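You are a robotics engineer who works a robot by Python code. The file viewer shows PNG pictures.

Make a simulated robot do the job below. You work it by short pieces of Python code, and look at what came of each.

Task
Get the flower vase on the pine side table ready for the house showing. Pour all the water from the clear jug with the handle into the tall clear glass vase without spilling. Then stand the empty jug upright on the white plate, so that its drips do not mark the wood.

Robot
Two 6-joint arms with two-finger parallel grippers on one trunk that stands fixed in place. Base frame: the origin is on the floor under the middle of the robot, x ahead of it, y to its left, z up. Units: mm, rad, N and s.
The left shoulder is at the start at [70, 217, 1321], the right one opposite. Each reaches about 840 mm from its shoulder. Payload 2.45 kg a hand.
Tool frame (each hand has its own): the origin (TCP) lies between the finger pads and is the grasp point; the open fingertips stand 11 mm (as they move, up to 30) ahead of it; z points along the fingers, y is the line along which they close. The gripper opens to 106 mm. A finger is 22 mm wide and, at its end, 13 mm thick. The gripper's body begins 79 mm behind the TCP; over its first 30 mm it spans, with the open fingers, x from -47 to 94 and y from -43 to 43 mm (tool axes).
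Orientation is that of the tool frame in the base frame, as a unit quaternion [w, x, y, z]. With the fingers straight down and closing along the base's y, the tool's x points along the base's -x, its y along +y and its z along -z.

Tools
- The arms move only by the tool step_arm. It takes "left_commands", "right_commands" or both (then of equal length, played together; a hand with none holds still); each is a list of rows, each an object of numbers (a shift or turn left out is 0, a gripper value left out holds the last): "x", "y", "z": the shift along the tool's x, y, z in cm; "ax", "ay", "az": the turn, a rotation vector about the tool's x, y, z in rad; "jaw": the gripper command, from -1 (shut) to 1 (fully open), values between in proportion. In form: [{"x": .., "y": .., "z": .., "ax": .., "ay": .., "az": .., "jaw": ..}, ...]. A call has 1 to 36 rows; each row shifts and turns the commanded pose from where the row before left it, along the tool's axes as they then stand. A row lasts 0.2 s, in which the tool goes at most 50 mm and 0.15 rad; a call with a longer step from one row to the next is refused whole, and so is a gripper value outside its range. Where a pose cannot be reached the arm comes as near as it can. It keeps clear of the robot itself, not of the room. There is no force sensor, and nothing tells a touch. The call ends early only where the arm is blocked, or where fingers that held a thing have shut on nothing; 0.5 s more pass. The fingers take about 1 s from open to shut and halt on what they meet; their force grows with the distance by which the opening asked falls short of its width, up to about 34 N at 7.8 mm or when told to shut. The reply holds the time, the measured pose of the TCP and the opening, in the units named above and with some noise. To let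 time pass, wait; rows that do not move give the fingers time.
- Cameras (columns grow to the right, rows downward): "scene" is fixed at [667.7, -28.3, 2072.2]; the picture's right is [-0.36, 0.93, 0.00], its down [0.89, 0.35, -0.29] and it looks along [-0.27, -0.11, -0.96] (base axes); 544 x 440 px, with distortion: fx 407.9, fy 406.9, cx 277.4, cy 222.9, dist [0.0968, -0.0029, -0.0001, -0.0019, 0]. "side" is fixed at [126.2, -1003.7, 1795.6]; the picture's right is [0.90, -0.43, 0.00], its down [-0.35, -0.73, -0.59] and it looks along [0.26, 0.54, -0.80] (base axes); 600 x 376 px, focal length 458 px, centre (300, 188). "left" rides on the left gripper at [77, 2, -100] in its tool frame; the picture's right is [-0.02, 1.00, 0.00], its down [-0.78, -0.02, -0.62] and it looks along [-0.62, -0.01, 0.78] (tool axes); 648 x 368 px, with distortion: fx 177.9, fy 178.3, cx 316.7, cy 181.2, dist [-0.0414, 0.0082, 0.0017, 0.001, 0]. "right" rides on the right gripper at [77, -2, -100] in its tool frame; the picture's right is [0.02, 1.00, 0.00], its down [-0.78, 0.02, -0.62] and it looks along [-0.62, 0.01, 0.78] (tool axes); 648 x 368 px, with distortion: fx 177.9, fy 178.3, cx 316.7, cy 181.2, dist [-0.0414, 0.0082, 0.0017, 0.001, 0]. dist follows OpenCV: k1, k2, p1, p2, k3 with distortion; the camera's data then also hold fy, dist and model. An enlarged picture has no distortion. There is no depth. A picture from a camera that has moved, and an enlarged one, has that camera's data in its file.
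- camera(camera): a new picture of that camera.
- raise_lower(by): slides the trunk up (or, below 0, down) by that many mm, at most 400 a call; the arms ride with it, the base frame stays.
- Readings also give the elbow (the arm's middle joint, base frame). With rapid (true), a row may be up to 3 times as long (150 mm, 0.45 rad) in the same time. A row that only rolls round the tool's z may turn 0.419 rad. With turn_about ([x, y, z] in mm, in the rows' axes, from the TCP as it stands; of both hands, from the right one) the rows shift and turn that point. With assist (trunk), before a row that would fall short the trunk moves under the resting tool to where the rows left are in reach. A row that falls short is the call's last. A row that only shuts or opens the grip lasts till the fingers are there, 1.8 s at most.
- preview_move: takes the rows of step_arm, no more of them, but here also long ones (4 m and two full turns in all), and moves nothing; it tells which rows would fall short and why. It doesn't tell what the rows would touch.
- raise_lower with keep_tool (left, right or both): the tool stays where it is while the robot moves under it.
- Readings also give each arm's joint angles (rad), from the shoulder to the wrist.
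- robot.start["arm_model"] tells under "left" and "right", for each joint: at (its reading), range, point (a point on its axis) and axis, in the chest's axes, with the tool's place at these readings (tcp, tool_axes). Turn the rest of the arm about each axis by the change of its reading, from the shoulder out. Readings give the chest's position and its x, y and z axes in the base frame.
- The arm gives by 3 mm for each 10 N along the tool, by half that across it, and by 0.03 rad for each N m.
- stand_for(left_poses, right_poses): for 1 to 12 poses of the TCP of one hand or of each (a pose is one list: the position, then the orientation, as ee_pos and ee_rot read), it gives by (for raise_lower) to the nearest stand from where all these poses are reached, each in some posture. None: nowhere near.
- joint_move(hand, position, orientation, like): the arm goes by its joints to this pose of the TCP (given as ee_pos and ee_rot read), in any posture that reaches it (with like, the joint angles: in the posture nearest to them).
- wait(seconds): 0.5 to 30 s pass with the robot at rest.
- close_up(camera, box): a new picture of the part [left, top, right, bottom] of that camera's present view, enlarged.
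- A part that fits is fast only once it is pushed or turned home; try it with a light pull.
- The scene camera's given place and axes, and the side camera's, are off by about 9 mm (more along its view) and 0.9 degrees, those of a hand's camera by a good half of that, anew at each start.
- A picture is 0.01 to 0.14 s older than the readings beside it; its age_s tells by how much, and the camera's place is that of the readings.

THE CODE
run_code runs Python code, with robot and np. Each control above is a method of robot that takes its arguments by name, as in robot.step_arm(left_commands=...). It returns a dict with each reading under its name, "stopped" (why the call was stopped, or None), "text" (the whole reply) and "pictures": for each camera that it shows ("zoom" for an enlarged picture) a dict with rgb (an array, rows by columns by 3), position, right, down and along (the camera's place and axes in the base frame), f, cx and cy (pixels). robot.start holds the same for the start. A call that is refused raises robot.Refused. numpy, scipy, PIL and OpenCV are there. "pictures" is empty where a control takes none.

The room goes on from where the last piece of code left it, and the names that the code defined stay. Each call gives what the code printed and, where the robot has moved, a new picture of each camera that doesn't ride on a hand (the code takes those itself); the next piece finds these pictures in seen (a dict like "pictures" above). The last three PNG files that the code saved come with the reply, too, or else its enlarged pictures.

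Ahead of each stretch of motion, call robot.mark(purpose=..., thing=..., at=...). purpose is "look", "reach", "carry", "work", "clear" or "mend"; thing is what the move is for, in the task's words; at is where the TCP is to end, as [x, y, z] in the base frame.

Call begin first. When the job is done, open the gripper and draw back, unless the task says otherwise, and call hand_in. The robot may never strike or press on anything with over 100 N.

Request:
begin()

```text
The code runs in /workdir/runs/start0.
time: 0.0
left_ee_pos: [401.3, 337.6, 1222.7]
left_ee_rot: [0.0, 0.0, 1.0, -0.001]
left_opening: 106.1
left_joint angles: [-0.012, 2.37, 0.0, 2.058, 2.304, -1.216, 0.356]
left_elbow: [104.2, 422.7, 1532.2]
right_ee_pos: [307.0, -416.5, 1366.1]
right_ee_rot: [-0.002, 0.0, 1.0, 0.0]
right_opening: 106.1
right_joint angles: [0.607, 1.965, 0.0, 1.918, 2.145, -2.014, 0.356]
right_elbow: [28.1, -490.4, 1431.3]
trunk travel left (down, up): [-794.0, 146.0]
chest position: [2.3, -1.6, 1321.2]
chest axes: [[1.0, 0.0, -0.0017], [0.0, 1.0, 0.0004], [0.0017, -0.0004, 1.0]]
at 0 s; pictures: scene, side
```

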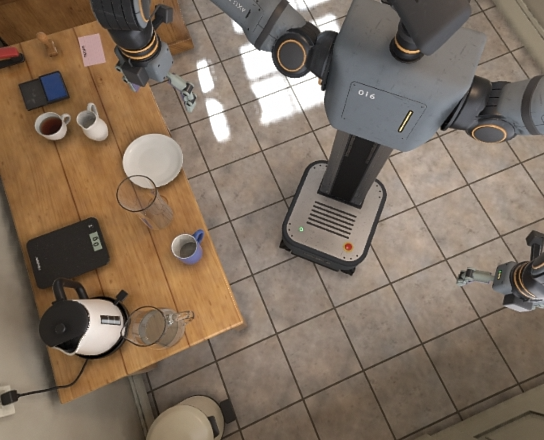

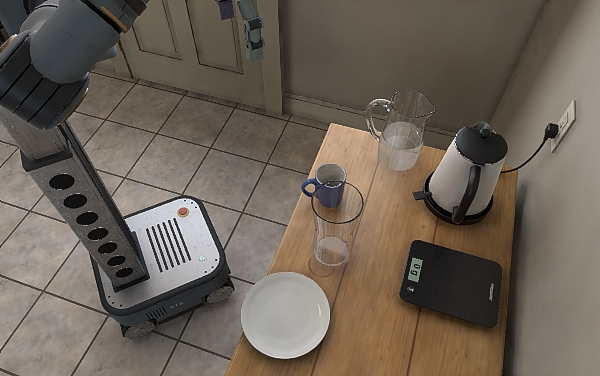

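```python
from PIL import Image
import json
print(robot.start.keys())
print(robot.start['arm_model'])
for k,v in robot.start['pictures'].items():
    print(k,{a:b for a,b in v.items() if a!='rgb'})
def save(p,name,scale=1):
    im=Image.fromarray(p['rgb'])
    if scale!=1: im=im.resize((im.width*scale,im.height*scale),Image.LANCZOS)
    im.save(name)
Z={}
def zoom(cam,box,name):
    r=robot.close_up(camera=cam,box=box)
    p=r['pictures']['zoom']; Z[name]=p; save(p,name+'.png')
    print(name,p['rgb'].shape,{a:b for a,b in p.items() if a!='rgb'})
    return p
zoom('scene',[110,280,210,370],'a')
zoom('side',[350,75,450,185],'b')
zoom('side',[230,150,380,370],'c')
```

```text
dict_keys(['stopped', 'text', 'time', 'left_ee_pos', 'left_ee_rot', 'left_opening', 'left_joint angles', 'left_elbow', 'right_ee_pos', 'right_ee_rot', 'right_opening', 'right_joint angles', 'right_elbow', 'trunk travel left (down, up)', 'chest position', 'chest axes', 'pictures', 'arm_model'])
{'left': {'at': [-0.01152, 2.36963, 0.0, 2.05774, 2.30349, -1.21719, 0.35535], 'range': [[-1.15192, 2.96706], [-0.40143, 2.56563], [0.0, 0.0], [0.03491, 2.51327], [-2.86234, 2.86234], [-2.00713, 0.95993], [-3.00197, 3.00197]], 'point': [[67.8, 148.1, 0.5], [67.8, 217.1, 0.5], [68.4, 279.4, 64.4], [99.5, 424.8, 213.3], [204.3, 409.4, 196.5], [397.4, 337.8, 121.1], [397.5, 337.8, 66.1]], 'axis': [[0.0, -1.0, 0.0004], [1.0, 0.0, -0.0099], [0.0, 0.0, 0.0], [-0.0069, 0.7163, -0.6978], [-0.8804, 0.3265, 0.3439], [-0.3479, -0.9375, -0.0005], [-0.0025, 0.0004, 1.0]], 'slides': [False, False, False, False, False, False, False], 'tcp': [397.9, 337.7, -95.9], 'tool_axes': [[-1.0, 0.0, -0.0025], [0.0, 1.0, -0.0004], [0.0025, -0.0004, -1.0]]}, 'right': {'at': [0.60703, 1.96507, 0.0, 1.91777, 2.14518, -2.01394, 0.35517], 'range':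 [[-1.15192, 2.96706], [-0.40143, 2.56563], [0.0, 0.0], [0.03491, 2.51327], [-2.86234, 2.86234], [-2.00713, 0.95993], [-3.00197, 3.00197]], 'point': [[67.8, -147.2, 0.6], [67.8, -216.2, 0.6], [48.2, -298.6, 28.8], [26.7, -490.9, 111.4], [116.1, -484.2, 170.4], [301.6, -415.3, 264.7], [301.7, -415.3, 209.7]], 'axis': [[0.0, -1.0, 0.0004], [-0.8203, -0.0002, -0.5719], [0.0, 0.0, 0.0], [-0.528, 0.3844, 0.7573], [0.8461, 0.3142, 0.4305], [0.3477, -0.9376, 0.0009], [0.002, -0.0002, -1.0]], 'slides': [False, False, False, False, False, False, False], 'tcp': [302.1, -415.4, 47.7], 'tool_axes': [[-1.0, 0.0001, -0.002], [0.0001, 1.0, -0.0002], [0.002, -0.0002, -1.0]]}}
scene {'position': array([ 667.7,  -28.3, 2072.2]), 'right': array([-0.3626,  0.932 ,  0.    ]), 'down': array([ 0.8919,  0.347 , -0.29  ]), 'along': array([-0.2703, -0.1052, -0.957 ]), 'f': 407.9, 'cx': 277.4, 'cy': 222.9, 'fy': 406.9, 'dist': array([ 0.0968, -0.0029, -0.0001, -0.0019,  0.    ]), 'model': 'radial', 'age_s': 0.046}
right {'position': array([ 229.2, -416.8, 1467.2]), 'right': array([-0.021 ,  0.9998, -0.0014]), 'down': array([0.7841, 0.0173, 0.6204]), 'along': array([ 0.6202,  0.012 , -0.7843]), 'f': 177.9, 'cx': 316.7, 'cy': 181.2, 'fy': 178.3, 'dist': array([-0.0414,  0.0082,  0.0017,  0.001 ,  0.    ]), 'model': 'radial', 'age_s': 0.05}
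left {'position': array([ 326.5,  338.8, 1322.8]), 'right': array([0.0224, 0.9998, 0.0023]), 'down': array([ 0.7828, -0.0191,  0.6219]), 'along': array([ 0.6218, -0.0121, -0.783 ]), 'f': 177.9, 'cx': 316.7, 'cy': 181.2, 'fy': 178.3, 'dist': array([-0.0414,  0.0082,  0.0017,  0.001 ,  0.    ]), 'model': 'radial', 'age_s': 0.02}
side {'position': array([  126.2, -1003.7,  1795.6]), 'right': array([ 0.9028, -0.43  ,  0.    ]), 'down': array([-0.3461, -0.7266, -0.5936]), 'along': array([ 0.2552,  0.5359, -0.8048]), 'f': 458.5, 'cx': 300.0, 'cy': 188.0, 'age_s': 0.032}
a (442, 544, 3) {'position': array([ 667.7,  -28.3, 2072.2]), 'right': array([-0.3626,  0.932 ,  0.    ]), 'down': array([ 0.8919,  0.347 , -0.29  ]), 'along': array([-0.2703, -0.1052, -0.957 ]), 'f': 2021.9, 'cx': 842.9, 'cy': -278.5, 'age_s': 0.046}
b (376, 600, 3) {'position': array([  126.2, -1003.7,  1795.6]), 'right': array([ 0.9028, -0.43  ,  0.    ]), 'down': array([-0.3461, -0.7266, -0.5936]), 'along': array([ 0.2552,  0.5359, -0.8048]), 'f': 1567.1, 'cx': -41.8, 'cy': 386.3, 'age_s': 0.032}
c (376, 600, 3) {'position': array([  126.2, -1003.7,  1795.6]), 'right': array([ 0.9028, -0.43  ,  0.    ]), 'down': array([-0.3461, -0.7266, -0.5936]), 'along': array([ 0.2552,  0.5359, -0.8048]), 'f': 783.6, 'cx': 291.5, 'cy': 64.9, 'age_s': 0.032}
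at 0 s; pictures: a.png, b.png, c.png
```

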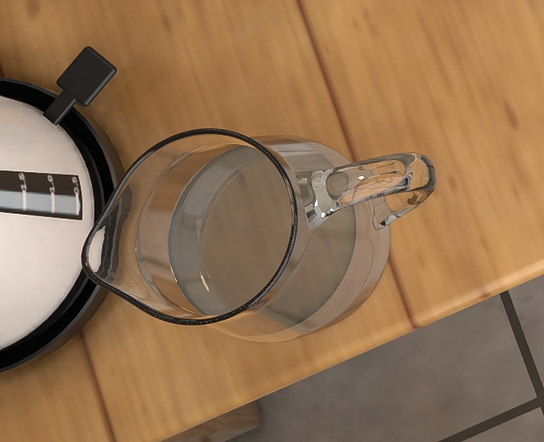

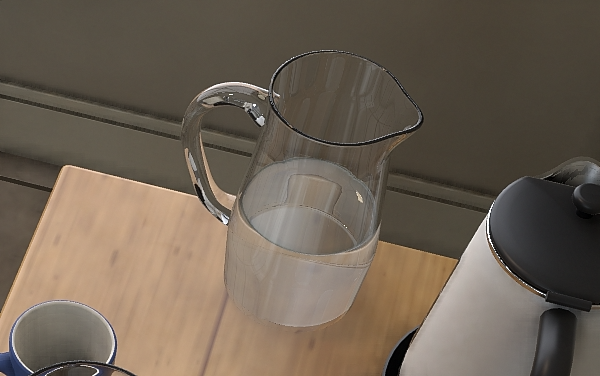

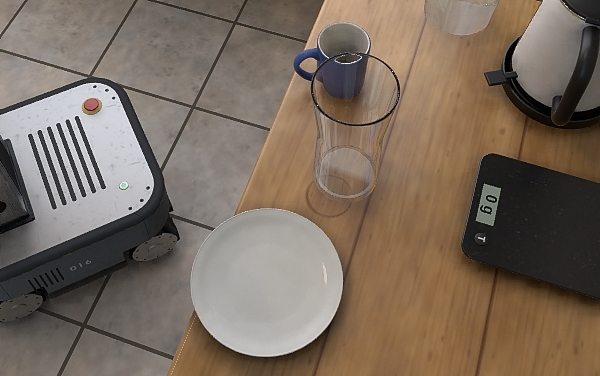

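```python
zoom('scene',[100,125,220,275],'d')
r=robot.camera(camera='right'); PR0=r['pictures']['right']; save(PR0,'e.png',2)
r=robot.camera(camera='left'); PL0=r['pictures']['left']; save(PL0,'f.png',2)
```

```text
d (442, 544, 3) {'position': array([ 667.7,  -28.3, 2072.2]), 'right': array([-0.3626,  0.932 ,  0.    ]), 'down': array([ 0.8919,  0.347 , -0.29  ]), 'along': array([-0.2703, -0.1052, -0.957 ]), 'f': 1205.8, 'cx': 613.0, 'cy': 287.7, 'age_s': 0.046}
at 0 s; pictures: d.png, e.png, f.png
```

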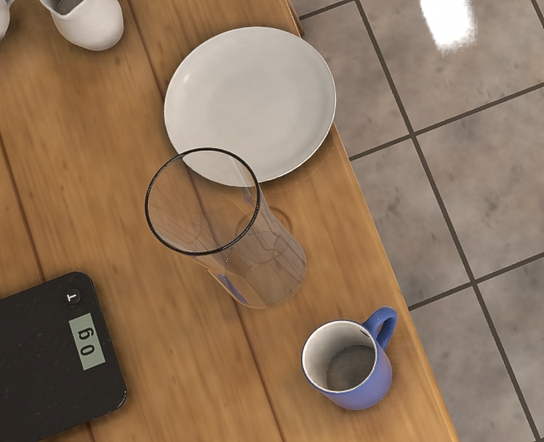

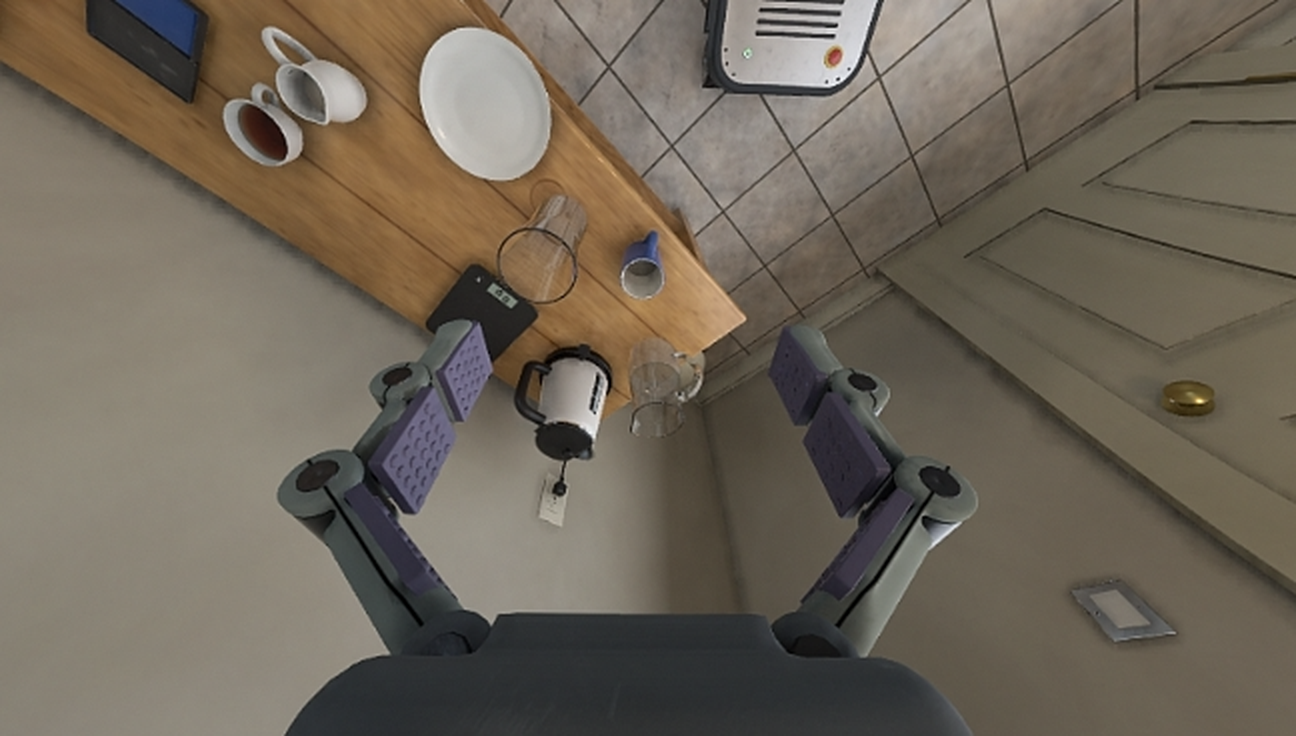

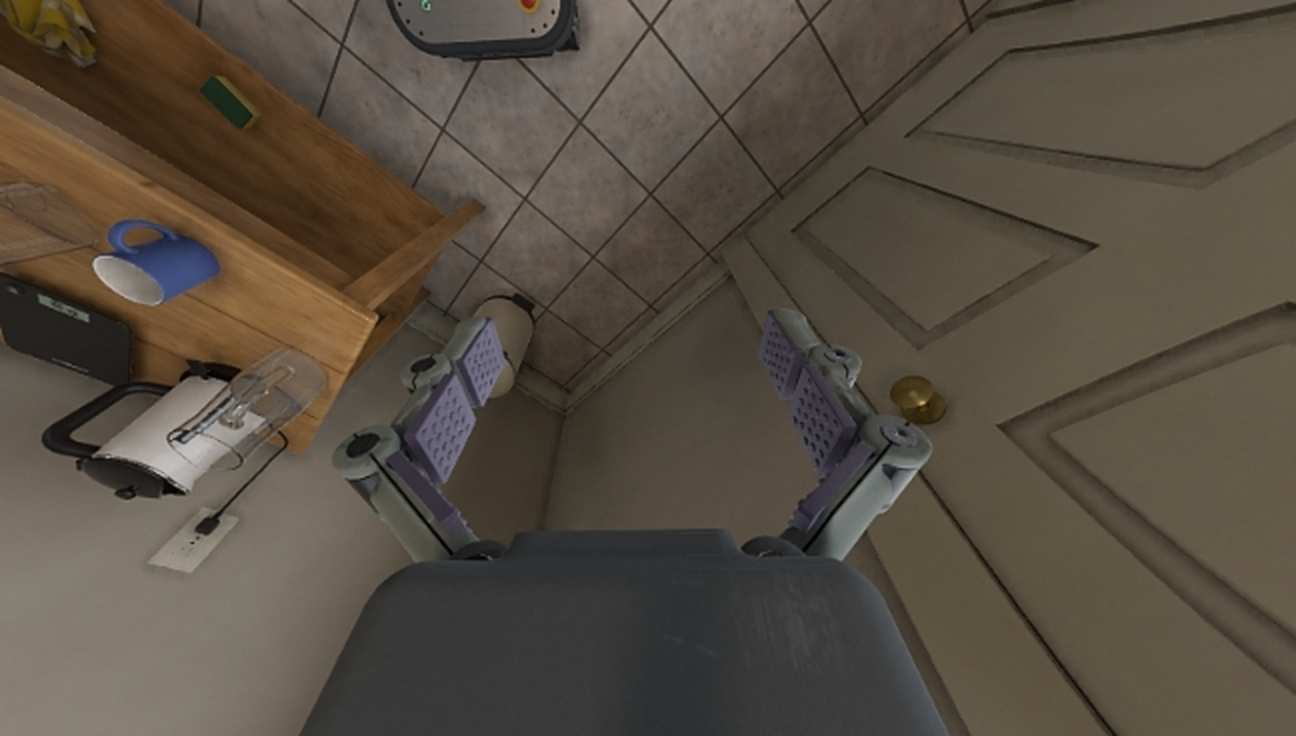

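```python
import cv2
from scipy.spatial.transform import Rotation as Rot
from scipy.optimize import least_squares
def ray(p,u,v):
    f=p['f']; fy=p.get('fy',f)
    if 'dist' in p:
        K=np.array([[f,0,p['cx']],[0,fy,p['cy']],[0,0,1.]])
        x,y=cv2.undistortPointsIter(np.array([[[u,v]]],float),K,np.array(p['dist'],float),None,None,(3,100,1e-9))[0,0]
    else: x=(u-p['cx'])/f; y=(v-p['cy'])/fy
    d=x*np.array(p['right'])+y*np.array(p['down'])+np.array(p['along'])
    return np.array(p['position'],float),d/np.linalg.norm(d)
def proj(p,X):
    X=np.atleast_2d(X)-np.array(p['position'])
    x=X@p['right'];y=X@p['down'];z=X@p['along']
    x=x/z;y=y/z
    if 'dist' in p:
        k1,k2,p1,p2,k3=p['dist']; r2=x*x+y*y; s=1+k1*r2+k2*r2**2+k3*r2**3
        x,y=x*s+2*p1*x*y+p2*(r2+2*x*x), y*s+p1*(r2+2*y*y)+2*p2*x*y
    return np.c_[x*p['f']+p['cx'],y*p.get('fy',p['f'])+p['cy']]
def tri(*rs):
    A=np.zeros((3,3));b=np.zeros(3)
    for o,d in rs:
        M=np.eye(3)-np.outer(d,d);A+=M;b+=M@o
    X=np.linalg.solve(A,b)
    return X.round(1),[round(float(np.linalg.norm(np.cross(X-o,d))),1) for o,d in rs]
def onz(r,z):
    o,d=r; return o+d*(z-o[2])/d[2]
S0=robot.start['pictures']['scene'];D0=robot.start['pictures']['side']
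print('corner',tri(ray(S0,243,323),ray(D0,331,124),ray(PR0,746/2,319/2),ray(PL0,378/2,317/2)))
print('spout',tri(ray(Z['a'],84,266),ray(Z['b'],423,120)))
print('vase rim',tri(ray(Z['d'],203,201),ray(Z['c'],356,89),ray(PR0,537/2,265/2)))
print('vase base',tri(ray(Z['d'],263,263),ray(Z['c'],345,174)))
print('plate',tri(ray(Z['d'],250,106),ray(Z['c'],266,282),ray(PR0,485/2,103/2)))
print('mug',tri(ray(Z['d'],339,357),ray(Z['c'],344,43),ray(PR0,642/2,278/2),ray(PL0,128/2,279/2)))
```

```text
corner (array([ 645.1, -146.3,  769.8]), [8.4, 5.8, 6.1, 8.9])
spout (array([ 779.3, -403.6, 1002.3]), [2.5, 2.5])
vase rim (array([ 429.1, -543. , 1003.5]), [4.8, 3.9, 3.0])
vase base (array([ 425.3, -544.6,  795.1]), [4.3, 4.3])
plate (array([ 255.1, -644.5,  797. ]), [4.1, 4.9, 5.6])
mug (array([ 506.3, -391.3,  873.5]), [7.2, 3.8, 5.1, 9.2])
at 0 s; pictures: none, as the robot has not moved
```

```python
zoom('left',[70,165,180,245],'g')
zoom('right',[295,160,375,225],'h')
zoom('side',[358,84,444,174],'i')
```

```text
g (372, 648, 3) {'position': array([ 326.5,  338.8, 1322.8]), 'right': array([0.0224, 0.9998, 0.0023]), 'down': array([ 0.7828, -0.0191,  0.6219]), 'along': array([ 0.6218, -0.0121, -0.783 ]), 'f': 785.1, 'cx': 1210.2, 'cy': 78.6, 'age_s': 0.02}
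h (372, 648, 3) {'position': array([ 229.2, -416.8, 1467.2]), 'right': array([-0.021 ,  0.9998, -0.0014]), 'down': array([0.7841, 0.0173, 0.6204]), 'along': array([ 0.6202,  0.012 , -0.7843]), 'f': 1015.0, 'cx': 218.8, 'cy': 121.5, 'age_s': 0.05}
i (376, 600, 3) {'position': array([  126.2, -1003.7,  1795.6]), 'right': array([ 0.9028, -0.43  ,  0.    ]), 'down': array([-0.3461, -0.7266, -0.5936]), 'along': array([ 0.2552,  0.5359, -0.8048]), 'f': 1915.4, 'cx': -122.0, 'cy': 434.5, 'age_s': 0.032}
at 0 s; pictures: g.png, h.png, i.png
```

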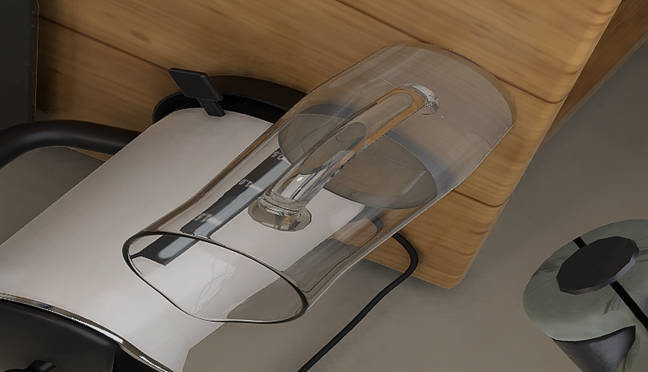

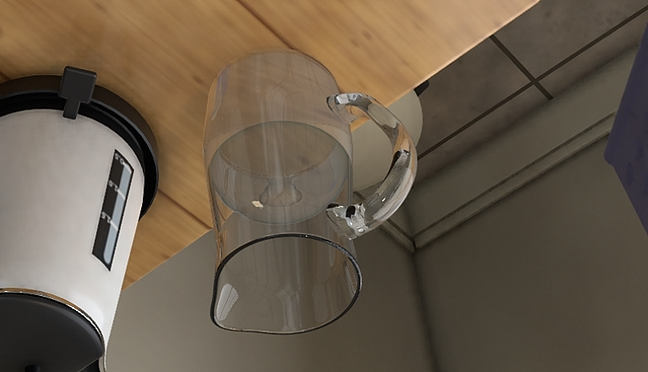

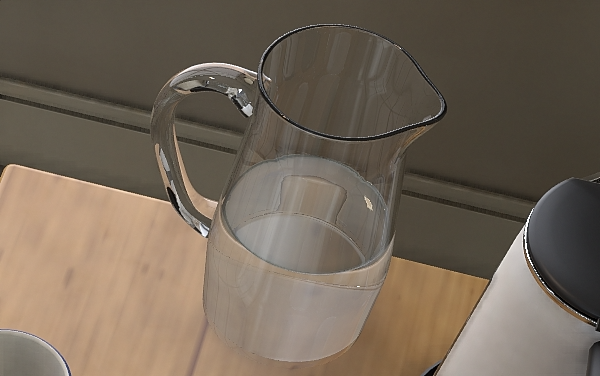

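```python
def tiles(cam,W,H,nx,ny,region=None):
    out=[]
    x0,y0,x1,y1=region or (0,0,W,H)
    for i in range(nx):
        for j in range(ny):
            b=[x0+(x1-x0)*i/nx-3,y0+(y1-y0)*j/ny-3,x0+(x1-x0)*(i+1)/nx+3,y0+(y1-y0)*(j+1)/ny+3]
            b=[int(max(0,b[0])),int(max(0,b[1])),int(min(W,b[2])),int(min(H,b[3]))]
            out.append(robot.close_up(camera=cam,box=b)['pictures']['zoom'])
    return out
import time
t=time.time()
T={}
T['scene']=tiles('scene',544,440,3,3,(0,30,420,440))
T['side']=tiles('side',600,376,3,3,(80,60,600,376))
T['right']=tiles('right',648,368,3,3,(40,0,480,270))
T['left']=tiles('left',648,368,3,3,(0,0,400,290))
print(time.time()-t)
def ortho(ts,z,x0,x1,y0,y1,s):
    xs=np.arange(x0,x1,s);ys=np.arange(y0,y1,s)
    Y,X=np.meshgrid(ys,xs)
    P=np.c_[X.ravel(),Y.ravel(),np.full(X.size,z)]
    out=np.zeros(X.shape+(3,),np.uint8);best=np.zeros(X.shape)
    for p in ts:
        uv=proj(p,P).astype(np.float32);u=uv[:,0].reshape(X.shape);v=uv[:,1].reshape(X.shape)
        h,w=p['rgb'].shape[:2]
        m=np.minimum(np.minimum(u,w-1-u),np.minimum(v,h-1-v))
        m[((P-p['position'])@p['along']).reshape(X.shape)<=0]=-1
        im=cv2.remap(p['rgb'],u,v,cv2.INTER_LINEAR)
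        k=m>best; out[k]=im[k];best[k]=m[k]
    return out
O={c:ortho(T[c],785,50,1100,-1050,-100,1.5) for c in T}
Image.fromarray(np.vstack([np.hstack([O['scene'],O['side']]),np.hstack([O['right'],O['left']])])).save('o.png')
F={c:ortho(T[c],0,-300,1400,-600,1100,2.5) for c in T}
Image.fromarray(np.vstack([np.hstack([F['scene'],F['side']]),np.hstack([F['right'],F['left']])])).save('fl.png')
```

```text
37.658796548843384
at 0 s; pictures: o.png, fl.png
```

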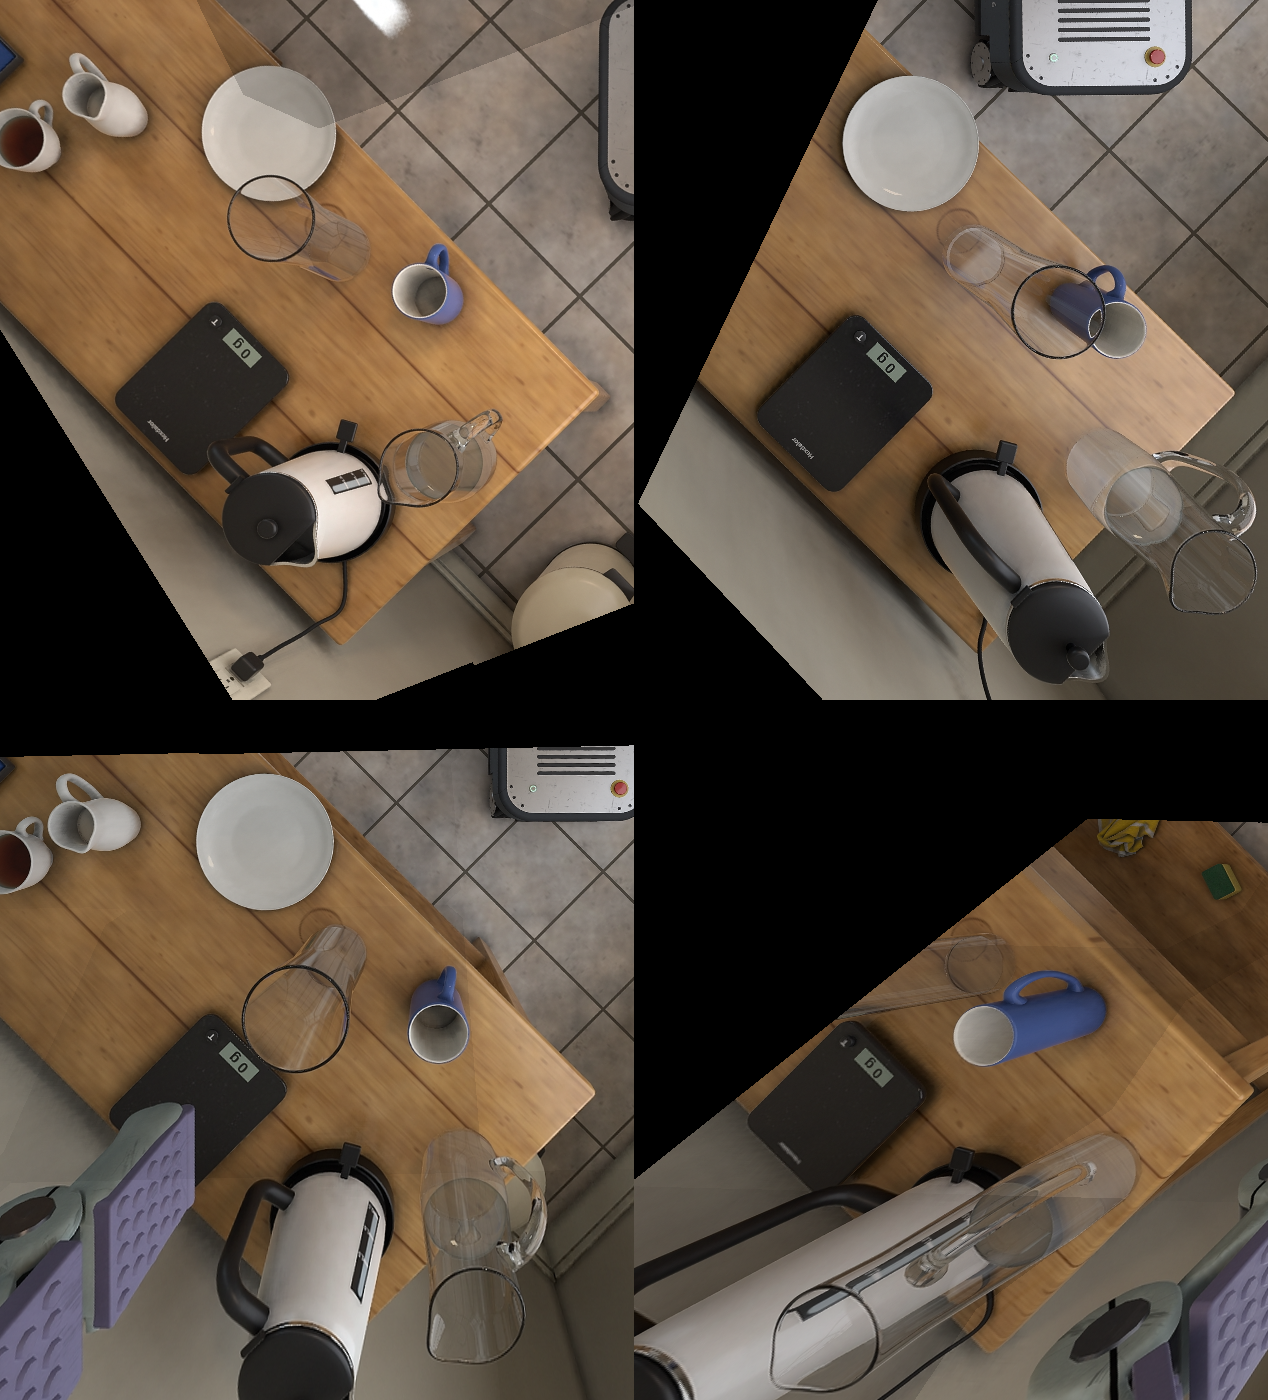

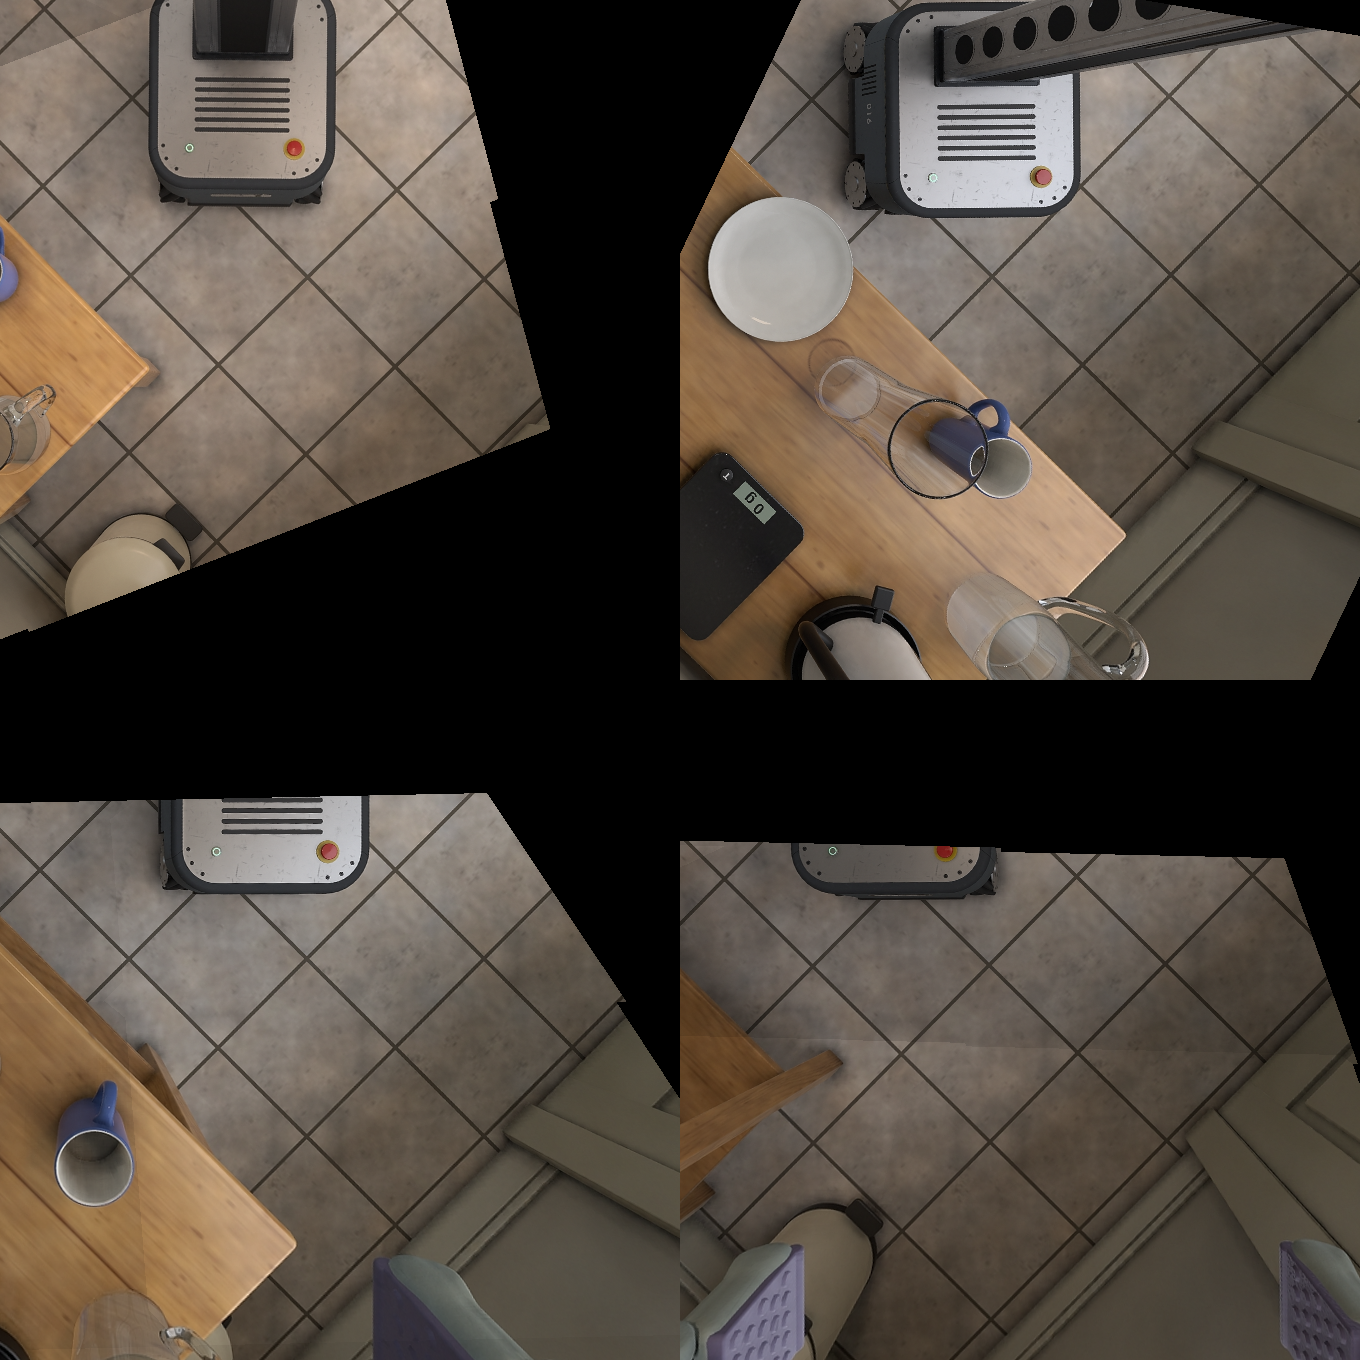

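```python
CAM={'scene':S0,'side':D0,'right':PR0,'left':PL0}
def Rcam(p):
    R=np.c_[p['right'],p['down'],p['along']];U,_,V=np.linalg.svd(R);return U@V
def dirc(c,X):
    p=CAM[c]; v=X-p['position']; d=np.array([v@p['right'],v@p['down'],v@p['along']]); return d/np.linalg.norm(d)
def tp(u,v): return np.array([50+1.5*v,-1050+1.5*u,785.])
def fp(u,v): return np.array([-300+2.5*v,-600+2.5*u,0.])
tm=np.ones((41,41),np.float32)
cv2.line(tm,(0,0),(40,40),0,2);cv2.line(tm,(0,40),(40,0),0,2);tm=cv2.GaussianBlur(tm,(0,0),1)
def refine(c,u,v):
    g=cv2.cvtColor(F[c],cv2.COLOR_RGB2GRAY).astype(np.float32)[v-26:v+27,u-26:u+27]
    m=cv2.matchTemplate(g,tm,cv2.TM_CCOEFF_NORMED);j,i=np.unravel_index(m.argmax(),m.shape)
    di=0.5*(m[j,i-1]-m[j,i+1])/(m[j,i-1]-2*m[j,i]+m[j,i+1]);dj=0.5*(m[j-1,i]-m[j+1,i])/(m[j-1,i]-2*m[j,i]+m[j+1,i])
    return u-6+i+di,v-6+j+dj
fl={'A':dict(scene=(131,275),right=(129,278),left=(133,287)),
'B':dict(scene=(307,276),side=(320,277),right=(307,279),left=(310,286)),
'C':dict(scene=(219,364),right=(218,369),left=(221,374)),
'D':dict(scene=(394,367),side=(407,368),right=(396,368),left=(400,373)),
'E':dict(scene=(484,279),side=(497,280),right=(484,279),left=(488,285)),
'F':dict(scene=(397,189),side=(408,190),right=(396,189),left=(398,198)),
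'G':dict(scene=(306,452),right=(306,457),left=(311,461))}
obs=[]
for n,d in fl.items():
    for c,(u,v) in d.items(): obs.append((n,c,dirc(c,fp(*refine(c,u,v))),0.0007))
for c,uv in dict(scene=(189,148),side=(253,178),right=(216,171),left=(152,171)).items(): obs.append(('led',c,dirc(c,fp(*uv)),0.001))
tb={'T':dict(scene=(216,322),side=(226,337),right=(212,337),left=(216,342)),
'zero':dict(scene=(245,353),side=(256,367),right=(241,365),left=(244,371)),
'mug':dict(scene=(419,291),side=(484,329),right=(438,332),left=(349,336)),
'vase':dict(scene=(271,218),side=(424,311),right=(296,319)),
'plate':dict(scene=(269,133),side=(276,143),right=(265,141)),
'switch':dict(scene=(347,431),side=(373,451),right=(350,456),left=(328,458)),
'jug':dict(scene=(420,467),side=(579,572),right=(477,614),left=(193,636)),
}
for n,d in tb.items():
    for c,uv in d.items(): obs.append((n,c,dirc(c,tp(*uv)),0.0015 if n!='jug' else .003))
names=sorted({o[0] for o in obs});cams=list(CAM)
X0=[tri(*[(CAM[c]['position'],Rcam(CAM[c])@d) for m,c,d,s in obs if m==n])[0] for n in names]
def res(x):
    cp=x[:24].reshape(4,6);P=x[24:].reshape(-1,3);r=[]
    Rs=[Rot.from_rotvec(cp[i,3:]).as_matrix()@Rcam(CAM[c]) for i,c in enumerate(cams)]
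    for n,c,d,s in obs:
        i=cams.index(c);v=P[names.index(n)]-CAM[c]['position']-cp[i,:3];v/=np.linalg.norm(v)
        r+=list((Rs[i]@d-v)/s)
    for i,c in enumerate(cams):
        k=1 if i<2 else .6
        r+=list(cp[i,:3]/(6*k))+list(cp[i,3:]/(0.009*k))
    for n in fl: r.append(P[names.index(n)][2]/0.5)
    return np.array(r)
sol=least_squares(res,np.r_[np.zeros(24),np.ravel(X0)],x_scale='jac')
CP=dict(zip(cams,sol.x[:24].reshape(4,6)))
np.set_printoptions(suppress=True,precision=3,linewidth=150)
print(sol.cost,CP)
cov=np.linalg.inv(sol.jac.T@sol.jac);sd=np.sqrt(np.diag(cov))
for n,p,s in zip(names,sol.x[24:].reshape(-1,3),sd[24:].reshape(-1,3)):print(n,p.round(1),s.round(1))
rr=res(sol.x)[:3*len(obs)].reshape(-1,3)
print([(o[0],o[1],round(np.linalg.norm(r),1)) for o,r in zip(obs,rr) if np.linalg.norm(r)>1])
def fix(p,c):
    q=dict(p);R=Rot.from_rotvec(CP[c][3:]).as_matrix()@Rcam(p)
    q['position']=p['position']+CP[c][:3];q['right'],q['down'],q['along']=R.T;return q
```

```text
16.94166138504246 {'scene': array([ 1.849, -0.404,  4.536, -0.   , -0.005,  0.011]), 'side': array([-2.345,  0.724, -4.662, -0.006, -0.003, -0.008]), 'right': array([ 3.189, -1.741, -5.549,  0.001, -0.002,  0.001]), 'left': array([-3.011,  1.626,  4.964, -0.006,  0.005, -0.005])}
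A [ 401.9 -278.7    0. ] [4.8 4.3 0.5]
B [401.2 164.7   0.1] [4.8 4.3 0.5]
C [623.2 -56.8   0. ] [4.9 4.3 0.5]
D [622.1 385.8  -0.1] [5.1 4.6 0.5]
E [400.3 606.5  -0. ] [5.2 4.9 0.5]
F [179.2 385.5  -0. ] [5.  4.5 0.5]
G [844. 165.  -0.] [5.3 4.6 0.5]
T [ 550.8 -724.   797.8] [3.7 3.3 2.9]
jug [ 748.5 -360.5  988.7] [3.6 3.4 3. ]
led [ 151.5 -122.4  247.1] [4.2 3.7 2.6]
mug [ 509.1 -397.   874.5] [3.1 3.  2.3]
plate [ 265.7 -647.9  795. ] [3.4 3.1 3.7]
switch [ 708.7 -519.3  818.6] [3.6 3.3 2.6]
vase [ 437.  -546.8  996.9] [3.1 2.9 2.9]
zero [ 593.9 -681.5  797.3] [3.7 3.3 2.9]
[('B', 'side', np.float64(1.4)), ('D', 'side', np.float64(1.3)), ('F', 'side', np.float64(1.7)), ('led', 'right', np.float64(1.1)), ('zero', 'side', np.float64(1.1))]
at 0 s; pictures: none, as the robot has not moved
```

```python
TF={c:[fix(p,c) for p in T[c]] for c in T}
def hp(im):
    g=cv2.cvtColor(im,cv2.COLOR_RGB2GRAY).astype(np.float32);g=cv2.GaussianBlur(g,(0,0),1.2)-cv2.GaussianBlur(g,(0,0),8);return g/np.sqrt((g**2).sum())
for z in range(766,792,2):
    o={c:hp(ortho(TF[c],z,570,660,-580,-470,1.)) for c in ['scene','right','left','side']}
    o2={c:hp(ortho(TF[c],z,375,470,-760,-680,1.)) for c in ['scene','right','side']}
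    print(z,[round(float((o[a]*o[b]).sum()),2) for a,b in [('scene','right'),('scene','side'),('left','side')]],[round(float((o2[a]*o2[b]).sum()),2) for a,b in [('scene','right'),('scene','side'),('right','side')]])
ZC=dict(a='scene',b='side',c='side',d='scene',g='left',h='right',i='side')
ZF={k:fix(Z[k],ZC[k]) for k in ZC}
print('spout',tri(ray(ZF['a'],84,267),ray(ZF['i'],445,111),ray(ZF['h'],215,325),ray(ZF['g'],186,314)))
print('spout',tri(ray(ZF['a'],84,267),ray(ZF['i'],445,111),ray(ZF['h'],215,325)))
print('h top',tri(ray(ZF['a'],313,201),ray(ZF['i'],257,96),ray(ZF['h'],338,220),ray(ZF['g'],279,214)))
print('h bot',tri(ray(ZF['a'],379,213),ray(ZF['i'],209,228),ray(ZF['h'],335,103),ray(ZF['g'],420,101)))
```

```text
766 [0.04, 0.58, 0.01] [0.02, -0.05, 0.05]
768 [0.08, 0.67, -0.08] [0.02, -0.02, 0.15]
770 [0.12, 0.74, -0.12] [0.02, 0.01, 0.34]
772 [0.17, 0.79, -0.17] [0.03, 0.03, 0.57]
774 [0.21, 0.81, -0.15] [0.04, 0.05, 0.8]
776 [0.25, 0.81, 0.05] [0.04, 0.06, 0.94]
778 [0.29, 0.8, 0.32] [0.05, 0.06, 0.93]
780 [0.3, 0.76, 0.29] [0.06, 0.06, 0.79]
782 [0.31, 0.69, 0.08] [0.07, 0.04, 0.57]
784 [0.29, 0.61, -0.01] [0.07, 0.04, 0.32]
786 [0.27, 0.51, 0.03] [0.07, 0.03, 0.14]
788 [0.22, 0.41, 0.05] [0.06, 0.03, 0.0]
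790 [0.17, 0.31, -0.02] [0.04, 0.03, -0.09]
spout (array([ 788.7, -409.6,  990.6]), [2.9, 1.4, 0.8, 3.8])
spout (array([ 791.2, -408.6,  988.8]), [1.1, 0.5, 0.6])
h top (array([ 719.1, -323.5,  956.1]), [3.3, 1.7, 2.3, 0.5])
h bot (array([ 713.2, -315.8,  834. ]), [3.5, 2.2, 2.7, 4.4])
at 0 s; pictures: none, as the robot has not moved
```

```python
ZT=777.
def fitcirc(pts,x0):
    def r(x):
        return [np.linalg.norm(onz(ray(p,u,v),x[2])[:2]-x[:2])-x[3] for p,uvs in pts for u,v in uvs]
    s=least_squares(r,x0);return s.x.round(1),np.round(s.fun,1)
print(fitcirc([(ZF['a'],[(205,131),(258,145),(295,215),(270,285),(200,322),(160,144)]),(ZF['i'],[(330,26),(285,36),(260,73),(285,118),(345,139),(380,36)]),(ZF['h'],[(295,235),(360,280),(330,322),(245,246)]),(ZF['g'],[(126,250),(160,232),(240,254),(305,305),(270,322)])],[748,-360,989,48]))
print('water',fitcirc([(ZF['i'],[(300,157),(222,210),(391,225),(320,274),(260,260),(250,170),(360,175)]),(ZF['h'],[(275,121),(210,165),(349,175),(285,222)]),(ZF['g'],[(277,135),(437,188),(320,105),(395,208)]),(ZF['a'],[(168,245),(357,215),(255,331)])],[748,-360,870,52]))
print('vase',fitcirc([(ZF['d'],[(203,149),(147,205),(260,198),(200,253)]),(ZF['c'],[(355,53),(312,90),(400,90),(356,125)])],[437,-547,997,52]))
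print('plate',fitcirc([(ZF['d'],[(257,27),(165,112),(336,100),(240,186)]),(ZF['c'],[(267,208),(191,283),(343,283),(266,357)])],[265,-648,795,100]))
JC=np.array([748.5,-360.5]); 
hd=np.array([-0.655,0.755]);hd/=np.linalg.norm(hd)
def onplane(r):
    o,d=r;n=np.array([hd[1],-hd[0],0]);X=o+d*((np.r_[JC,0]-o)@n)/(d@n);return np.round([(X[:2]-JC)@hd,X[2]-ZT],1)
print('outer i',[onplane(ray(ZF['i'],*uv)) for uv in [(256,75),(215,63),(180,72),(157,98),(150,130),(157,170),(175,207),(205,238)]])
print('inner i',[onplane(ray(ZF['i'],*uv)) for uv in [(247,116),(220,95),(195,92),(178,103),(175,130),(182,170),(196,200),(213,218)]])
print('outer h',[onplane(ray(ZF['h'],*uv)) for uv in [(352,238),(390,218),(412,187),(417,160),(405,128),(380,103),(355,93)]])
print('inner h',[onplane(ray(ZF['h'],*uv)) for uv in [(360,205),(380,185),(390,160),(383,130),(362,112)]])
def silh(p,u,v,C=JC):
    o,d=ray(p,u,v);t=((C-o[:2])@d[:2])/(d[:2]@d[:2]);X=o+d*t
    return np.round([np.cross(np.r_[d[:2]/np.linalg.norm(d[:2]),0],np.r_[X[:2]-C,0])[2],X[2]-ZT],1)
print([silh(ZF['i'],*uv) for uv in [(204,300),(206,260),(213,220),(237,160),(252,118),(404,160),(401,200),(393,255),(381,290),(362,330)]])
print([silh(ZF['g'],*uv) for uv in [(150,226),(190,195),(240,153),(300,99),(350,66),(385,48),(313,300),(350,266),(400,230),(455,187),(490,152),(511,126)]])
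print([silh(ZF['h'],*uv) for uv in [(210,95),(204,150),(208,195),(216,240),(345,100),(353,160),(353,200),(354,250)]])
```

```text
(array([ 749.7, -360.7,  989.1,   48.9]), array([ 0.4,  0.8,  0.4, -0.2, -0.9,  0.5, -0.5, -0.5, -0.9,  0. ,  0.2,  0.8, -0.3,  0.7,  0.3, -0.6, -1.1,  1.5, -1.4,  1.2, -0.4]))
water (array([ 749.8, -361.2,  871.8,   53.8]), array([-1.7, -0.2,  1.7, -2.8, -2. , -3.2,  0.8, -3.1, -0.4,  1. ,  0.1,  1.1, -0.7,  6.9,  1.5,  0.3,  1.8, -1.1]))
vase (array([ 436.8, -547.2,  996.8,   53.7]), array([ 0.1, -0.9,  1.1, -1.2, -0.1, -0.7,  1.6,  0.1]))
plate (array([ 266.4, -647.6,  794.7,  100.2]), array([ 1. , -1.3, -0.8,  0.7,  0.6, -0.8, -0.2,  0.7]))
outer i [array([ 49. , 198.8]), array([ 75.2, 199. ]), array([ 95.7, 184. ]), array([107.3, 157.4]), array([108.4, 128.6]), array([99.3, 95.3]), array([82.9, 66.6]), array([58.9, 46.3])]
inner i [array([ 49. , 164.2]), array([ 68.3, 174.8]), array([ 84.1, 171.4]), array([ 93.5, 158.3]), array([ 92.3, 134.9]), array([ 83. , 102.1]), array([70., 79.]), array([56.4, 67.2])]
outer h [array([ 54.7, 202.5]), array([ 84.9, 203.4]), array([104.8, 187.2]), array([112.6, 165.7]), array([109.3, 128.7]), array([94.4, 87.3]), array([75.5, 58.9])]
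inner h [array([ 64.5, 177.1]), array([ 82.1, 169.2]), array([ 93.1, 151.2]), array([ 92.4, 117.6]), array([78.5, 85.2])]
[array([50. , -6.6]), array([54.5, 34.3]), array([55.5, 74. ]), array([ 48.7, 131.8]), array([ 45.3, 169.6]), array([-50.8, 164.4]), array([-56.6, 131.3]), array([-62.6,  82.4]), array([-62.4,  47.5]), array([-58.8,   3.8])]
[array([-47.4, 200.2]), array([-48.5, 172.8]), array([-51.6, 133.5]), array([-57.8,  78.1]), array([-56.7,  33.9]), array([-52.8,   3.6]), array([ 49.1, 200.2]), array([ 49.3, 169.1]), array([ 54.7, 129.7]), array([59.6, 78.2]), array([58.7, 35.3]), array([55.2,  2.9])]
[array([-54.3,  -1.6]), array([-58.5,  71.3]), array([-54.9, 123.2]), array([-48.8, 169.8]), array([58.2, 19.8]), array([57. , 95.1]), array([ 52.4, 138.4]), array([ 47.9, 188. ])]
at 0 s; pictures: none, as the robot has not moved
```

```python
zoom('right',[120,140,510,340],'j')
zoom('scene',[445,220,544,325],'k')
zoom('scene',[90,0,215,120],'l')
```

```text
j (372, 648, 3) {'position': array([ 229.2, -416.8, 1467.2]), 'right': array([-0.021,  1.   , -0.001]), 'down': array([0.784, 0.017, 0.62 ]), 'along': array([ 0.62 ,  0.012, -0.784]), 'f': 281.3, 'cx': 328.2, 'cy': 88.9, 'age_s': 0.05}
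k (442, 544, 3) {'position': array([ 667.7,  -28.3, 2072.2]), 'right': array([-0.363,  0.932,  0.   ]), 'down': array([ 0.892,  0.347, -0.29 ]), 'along': array([-0.27 , -0.105, -0.957]), 'f': 1745.3, 'cx': -610.2, 'cy': 12.1, 'age_s': 0.046}
l (442, 544, 3) {'position': array([ 667.7,  -28.3, 2072.2]), 'right': array([-0.363,  0.932,  0.   ]), 'down': array([ 0.892,  0.347, -0.29 ]), 'along': array([-0.27 , -0.105, -0.957]), 'f': 1545.7, 'cx': 731.7, 'cy': 822.1, 'age_s': 0.046}
at 0 s; pictures: j.png, k.png, l.png
```

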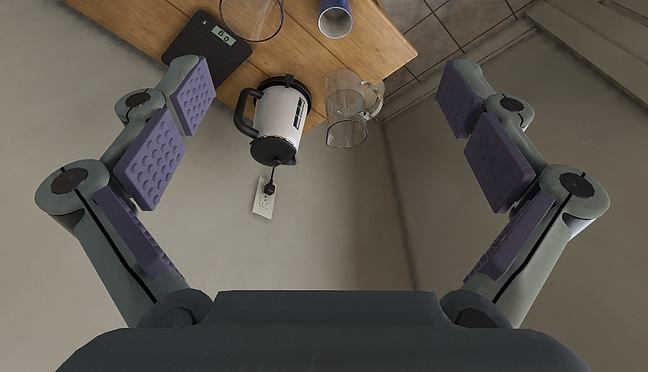

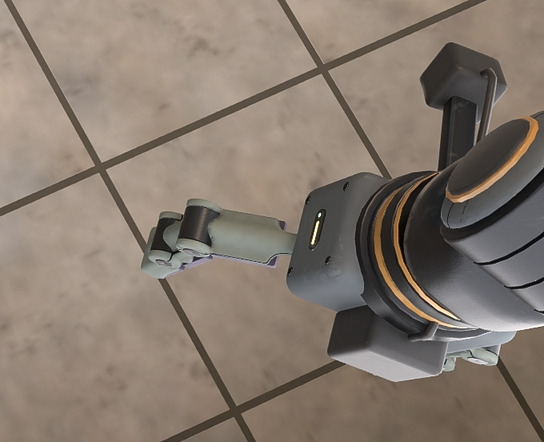

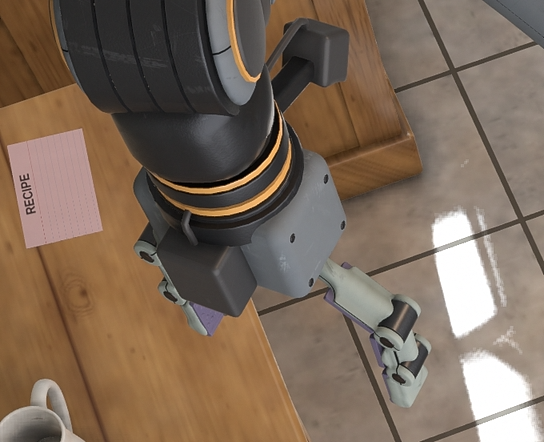

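```python
def q2R(q): return Rot.from_quat([q[1],q[2],q[3],q[0]]).as_matrix()
def R2q(R):
    q=Rot.from_matrix(R).as_quat();return [float(q[3]),float(q[0]),float(q[1]),float(q[2])]
st=robot.start
p0=np.array(st['right_ee_pos']);R0=q2R(st['right_ee_rot'])
pj=fix(Z['j'],'right')
def tray(p,u,v):
    o,d=ray(p,u,v);return R0.T@(o-p0),R0.T@d
print('cam in tool',tray(pj,0,0)[0])
# symmetric pairs: solve x,z,|y|
pairs={'tip top':((204,56),(447,59)),'tip bottom':((216,93),(436,96)),'pad1 rear top':((175,98),(476,101)),'pad1 rear bottom':((194,135),(456,138)),'pad2 front top':((168,107),(485,112)),'pad2 rear top':((121,173),(527,180)),'pad2 rear bottom':((153,210),(495,212)),'kn1':((137,99),(513,104)),'kn2':((69,180),(577,184)),'kn1 out':((114,108),(535,114)),'kn2 out':((35,195),(610,200)),'tip out':((172,62),(478,66))}
for n,(a,b) in pairs.items():
    o,d=tray(pj,*a);o2,d2=tray(pj,*b);M=np.array([1,-1,1])
    print(n,(o+d*(-53-o[1])/d[1]).round(1),(o2+d2*(53-o2[1])/d2[1]).round(1),'| x=10',(o+d*(10-o[0])/d[0]).round(1),(o2+d2*(10-o2[0])/d2[0]).round(1))
AM=st['arm_model']
def fk(side,q,cz=1321.2):
    m=AM[side];R=np.eye(3);t=np.zeros(3);pts=[]
    for i in range(7):
        p=np.array(m['point'][i]);a=np.array(m['axis'][i],float)
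        pts.append(R@p+t)
        if np.linalg.norm(a)>0:
            Ri=Rot.from_rotvec(a/np.linalg.norm(a)*(q[i]-m['at'][i])).as_matrix()
            t=R@(p-Ri@p)+t;R=R@Ri
    C=np.array([2.3,-1.6,cz]);A=np.array(st['chest axes']).T
    return A@(R@m['tcp']+t)+C,A@R@np.array(m['tool_axes']).T,np.array(pts)@A.T+C
print(fk('right',st['right_joint angles']))
def ik(side,p,R,q0,cz=1321.2):
    idx=[0,1,3,4,5,6];rg=np.array(AM[side]['range'])[idx]
    def r(x):
        q=np.zeros(7);q[idx]=x;a,b,_=fk(side,q,cz)
        return np.r_[a-p,200*Rot.from_matrix(b@R.T).as_rotvec()]
    s=least_squares(r,np.clip(np.array(q0)[idx],rg[:,0]+1e-4,rg[:,1]-1e-4),bounds=(rg[:,0],rg[:,1]),max_nfev=40)
    q=np.zeros(7);q[idx]=s.x;return q,np.linalg.norm(s.fun)
```

```text
cam in tool [ 74.992  -2.041 -95.251]
tip top [ 10.6 -53.    5.9] [ 7.4 53.  12.2] | x=10 [ 10.  -53.5   6.8] [10.  50.9  8.1]
tip bottom [-10.4 -53.    6.8] [-13.2  53.   10.8] | x=10 [ 10.  -40.8 -17.5] [ 10.   38.5 -17.1]
pad1 rear top [ 11.4 -53.  -22.2] [  9.   53.  -18.4] | x=10 [ 10.  -54.1 -20.6] [ 10.   52.1 -19.5]
pad1 rear bottom [ -9.4 -53.  -20.2] [-12.9  53.  -16.7] | x=10 [ 10.  -41.3 -37.5] [ 10.   38.7 -37.2]
pad2 front top [ 11.8 -53.  -27.3] [  9.9  53.  -25.1] | x=10 [ 10.  -54.5 -25.3] [ 10.   52.9 -25.2]
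pad2 rear top [ 12.9 -53.  -53.1] [  9.6  53.  -51.4] | x=10 [ 10.  -55.4 -51.1] [ 10.   52.7 -51.7]
pad2 rear bottom [ -7.5 -53.  -52. ] [-10.5  53.  -49.8] | x=10 [ 10.  -42.2 -61.2] [ 10.   39.8 -60.7]
kn1 [ 23.8 -53.  -37.2] [ 21.5  53.  -34. ] | x=10 [ 10.  -66.8 -21.5] [ 10.   64.8 -20.8]
kn2 [ 24.3 -53.  -62.6] [ 22.   53.  -60.6] | x=10 [ 10.  -67.4 -53.4] [ 10.   65.5 -52.7]
kn1 out [ 27.6 -53.  -44.9] [ 25.2  53.  -42.1] | x=10 [ 10.  -71.9 -26.2] [ 10.   69.8 -25.8]
kn2 out [ 28.  -53.  -68.1] [ 25.9  53.  -66.5] | x=10 [ 10.  -72.6 -57.7] [ 10.   70.8 -57.2]
tip out [ 22.2 -53.  -16.4] [ 19.4  53.  -11.2] | x=10 [ 10.  -64.8   1.8] [10.  62.3  3. ]
(array([ 304.472, -417.01 , 1368.168]), array([[-1.   ,  0.001,  0.   ],
       [ 0.001,  1.   , -0.   ],
       [-0.   , -0.   , -1.   ]]), array([[  70.101, -148.8  , 1321.626],
       [  70.101, -217.8  , 1321.598],
       [  50.553, -300.214, 1349.794],
       [  29.204, -492.553, 1432.344],
       [ 118.71 , -485.853, 1491.183],
       [ 304.366, -416.945, 1585.169],
       [ 304.366, -416.936, 1530.169]]))
at 0 s; pictures: none, as the robot has not moved
```

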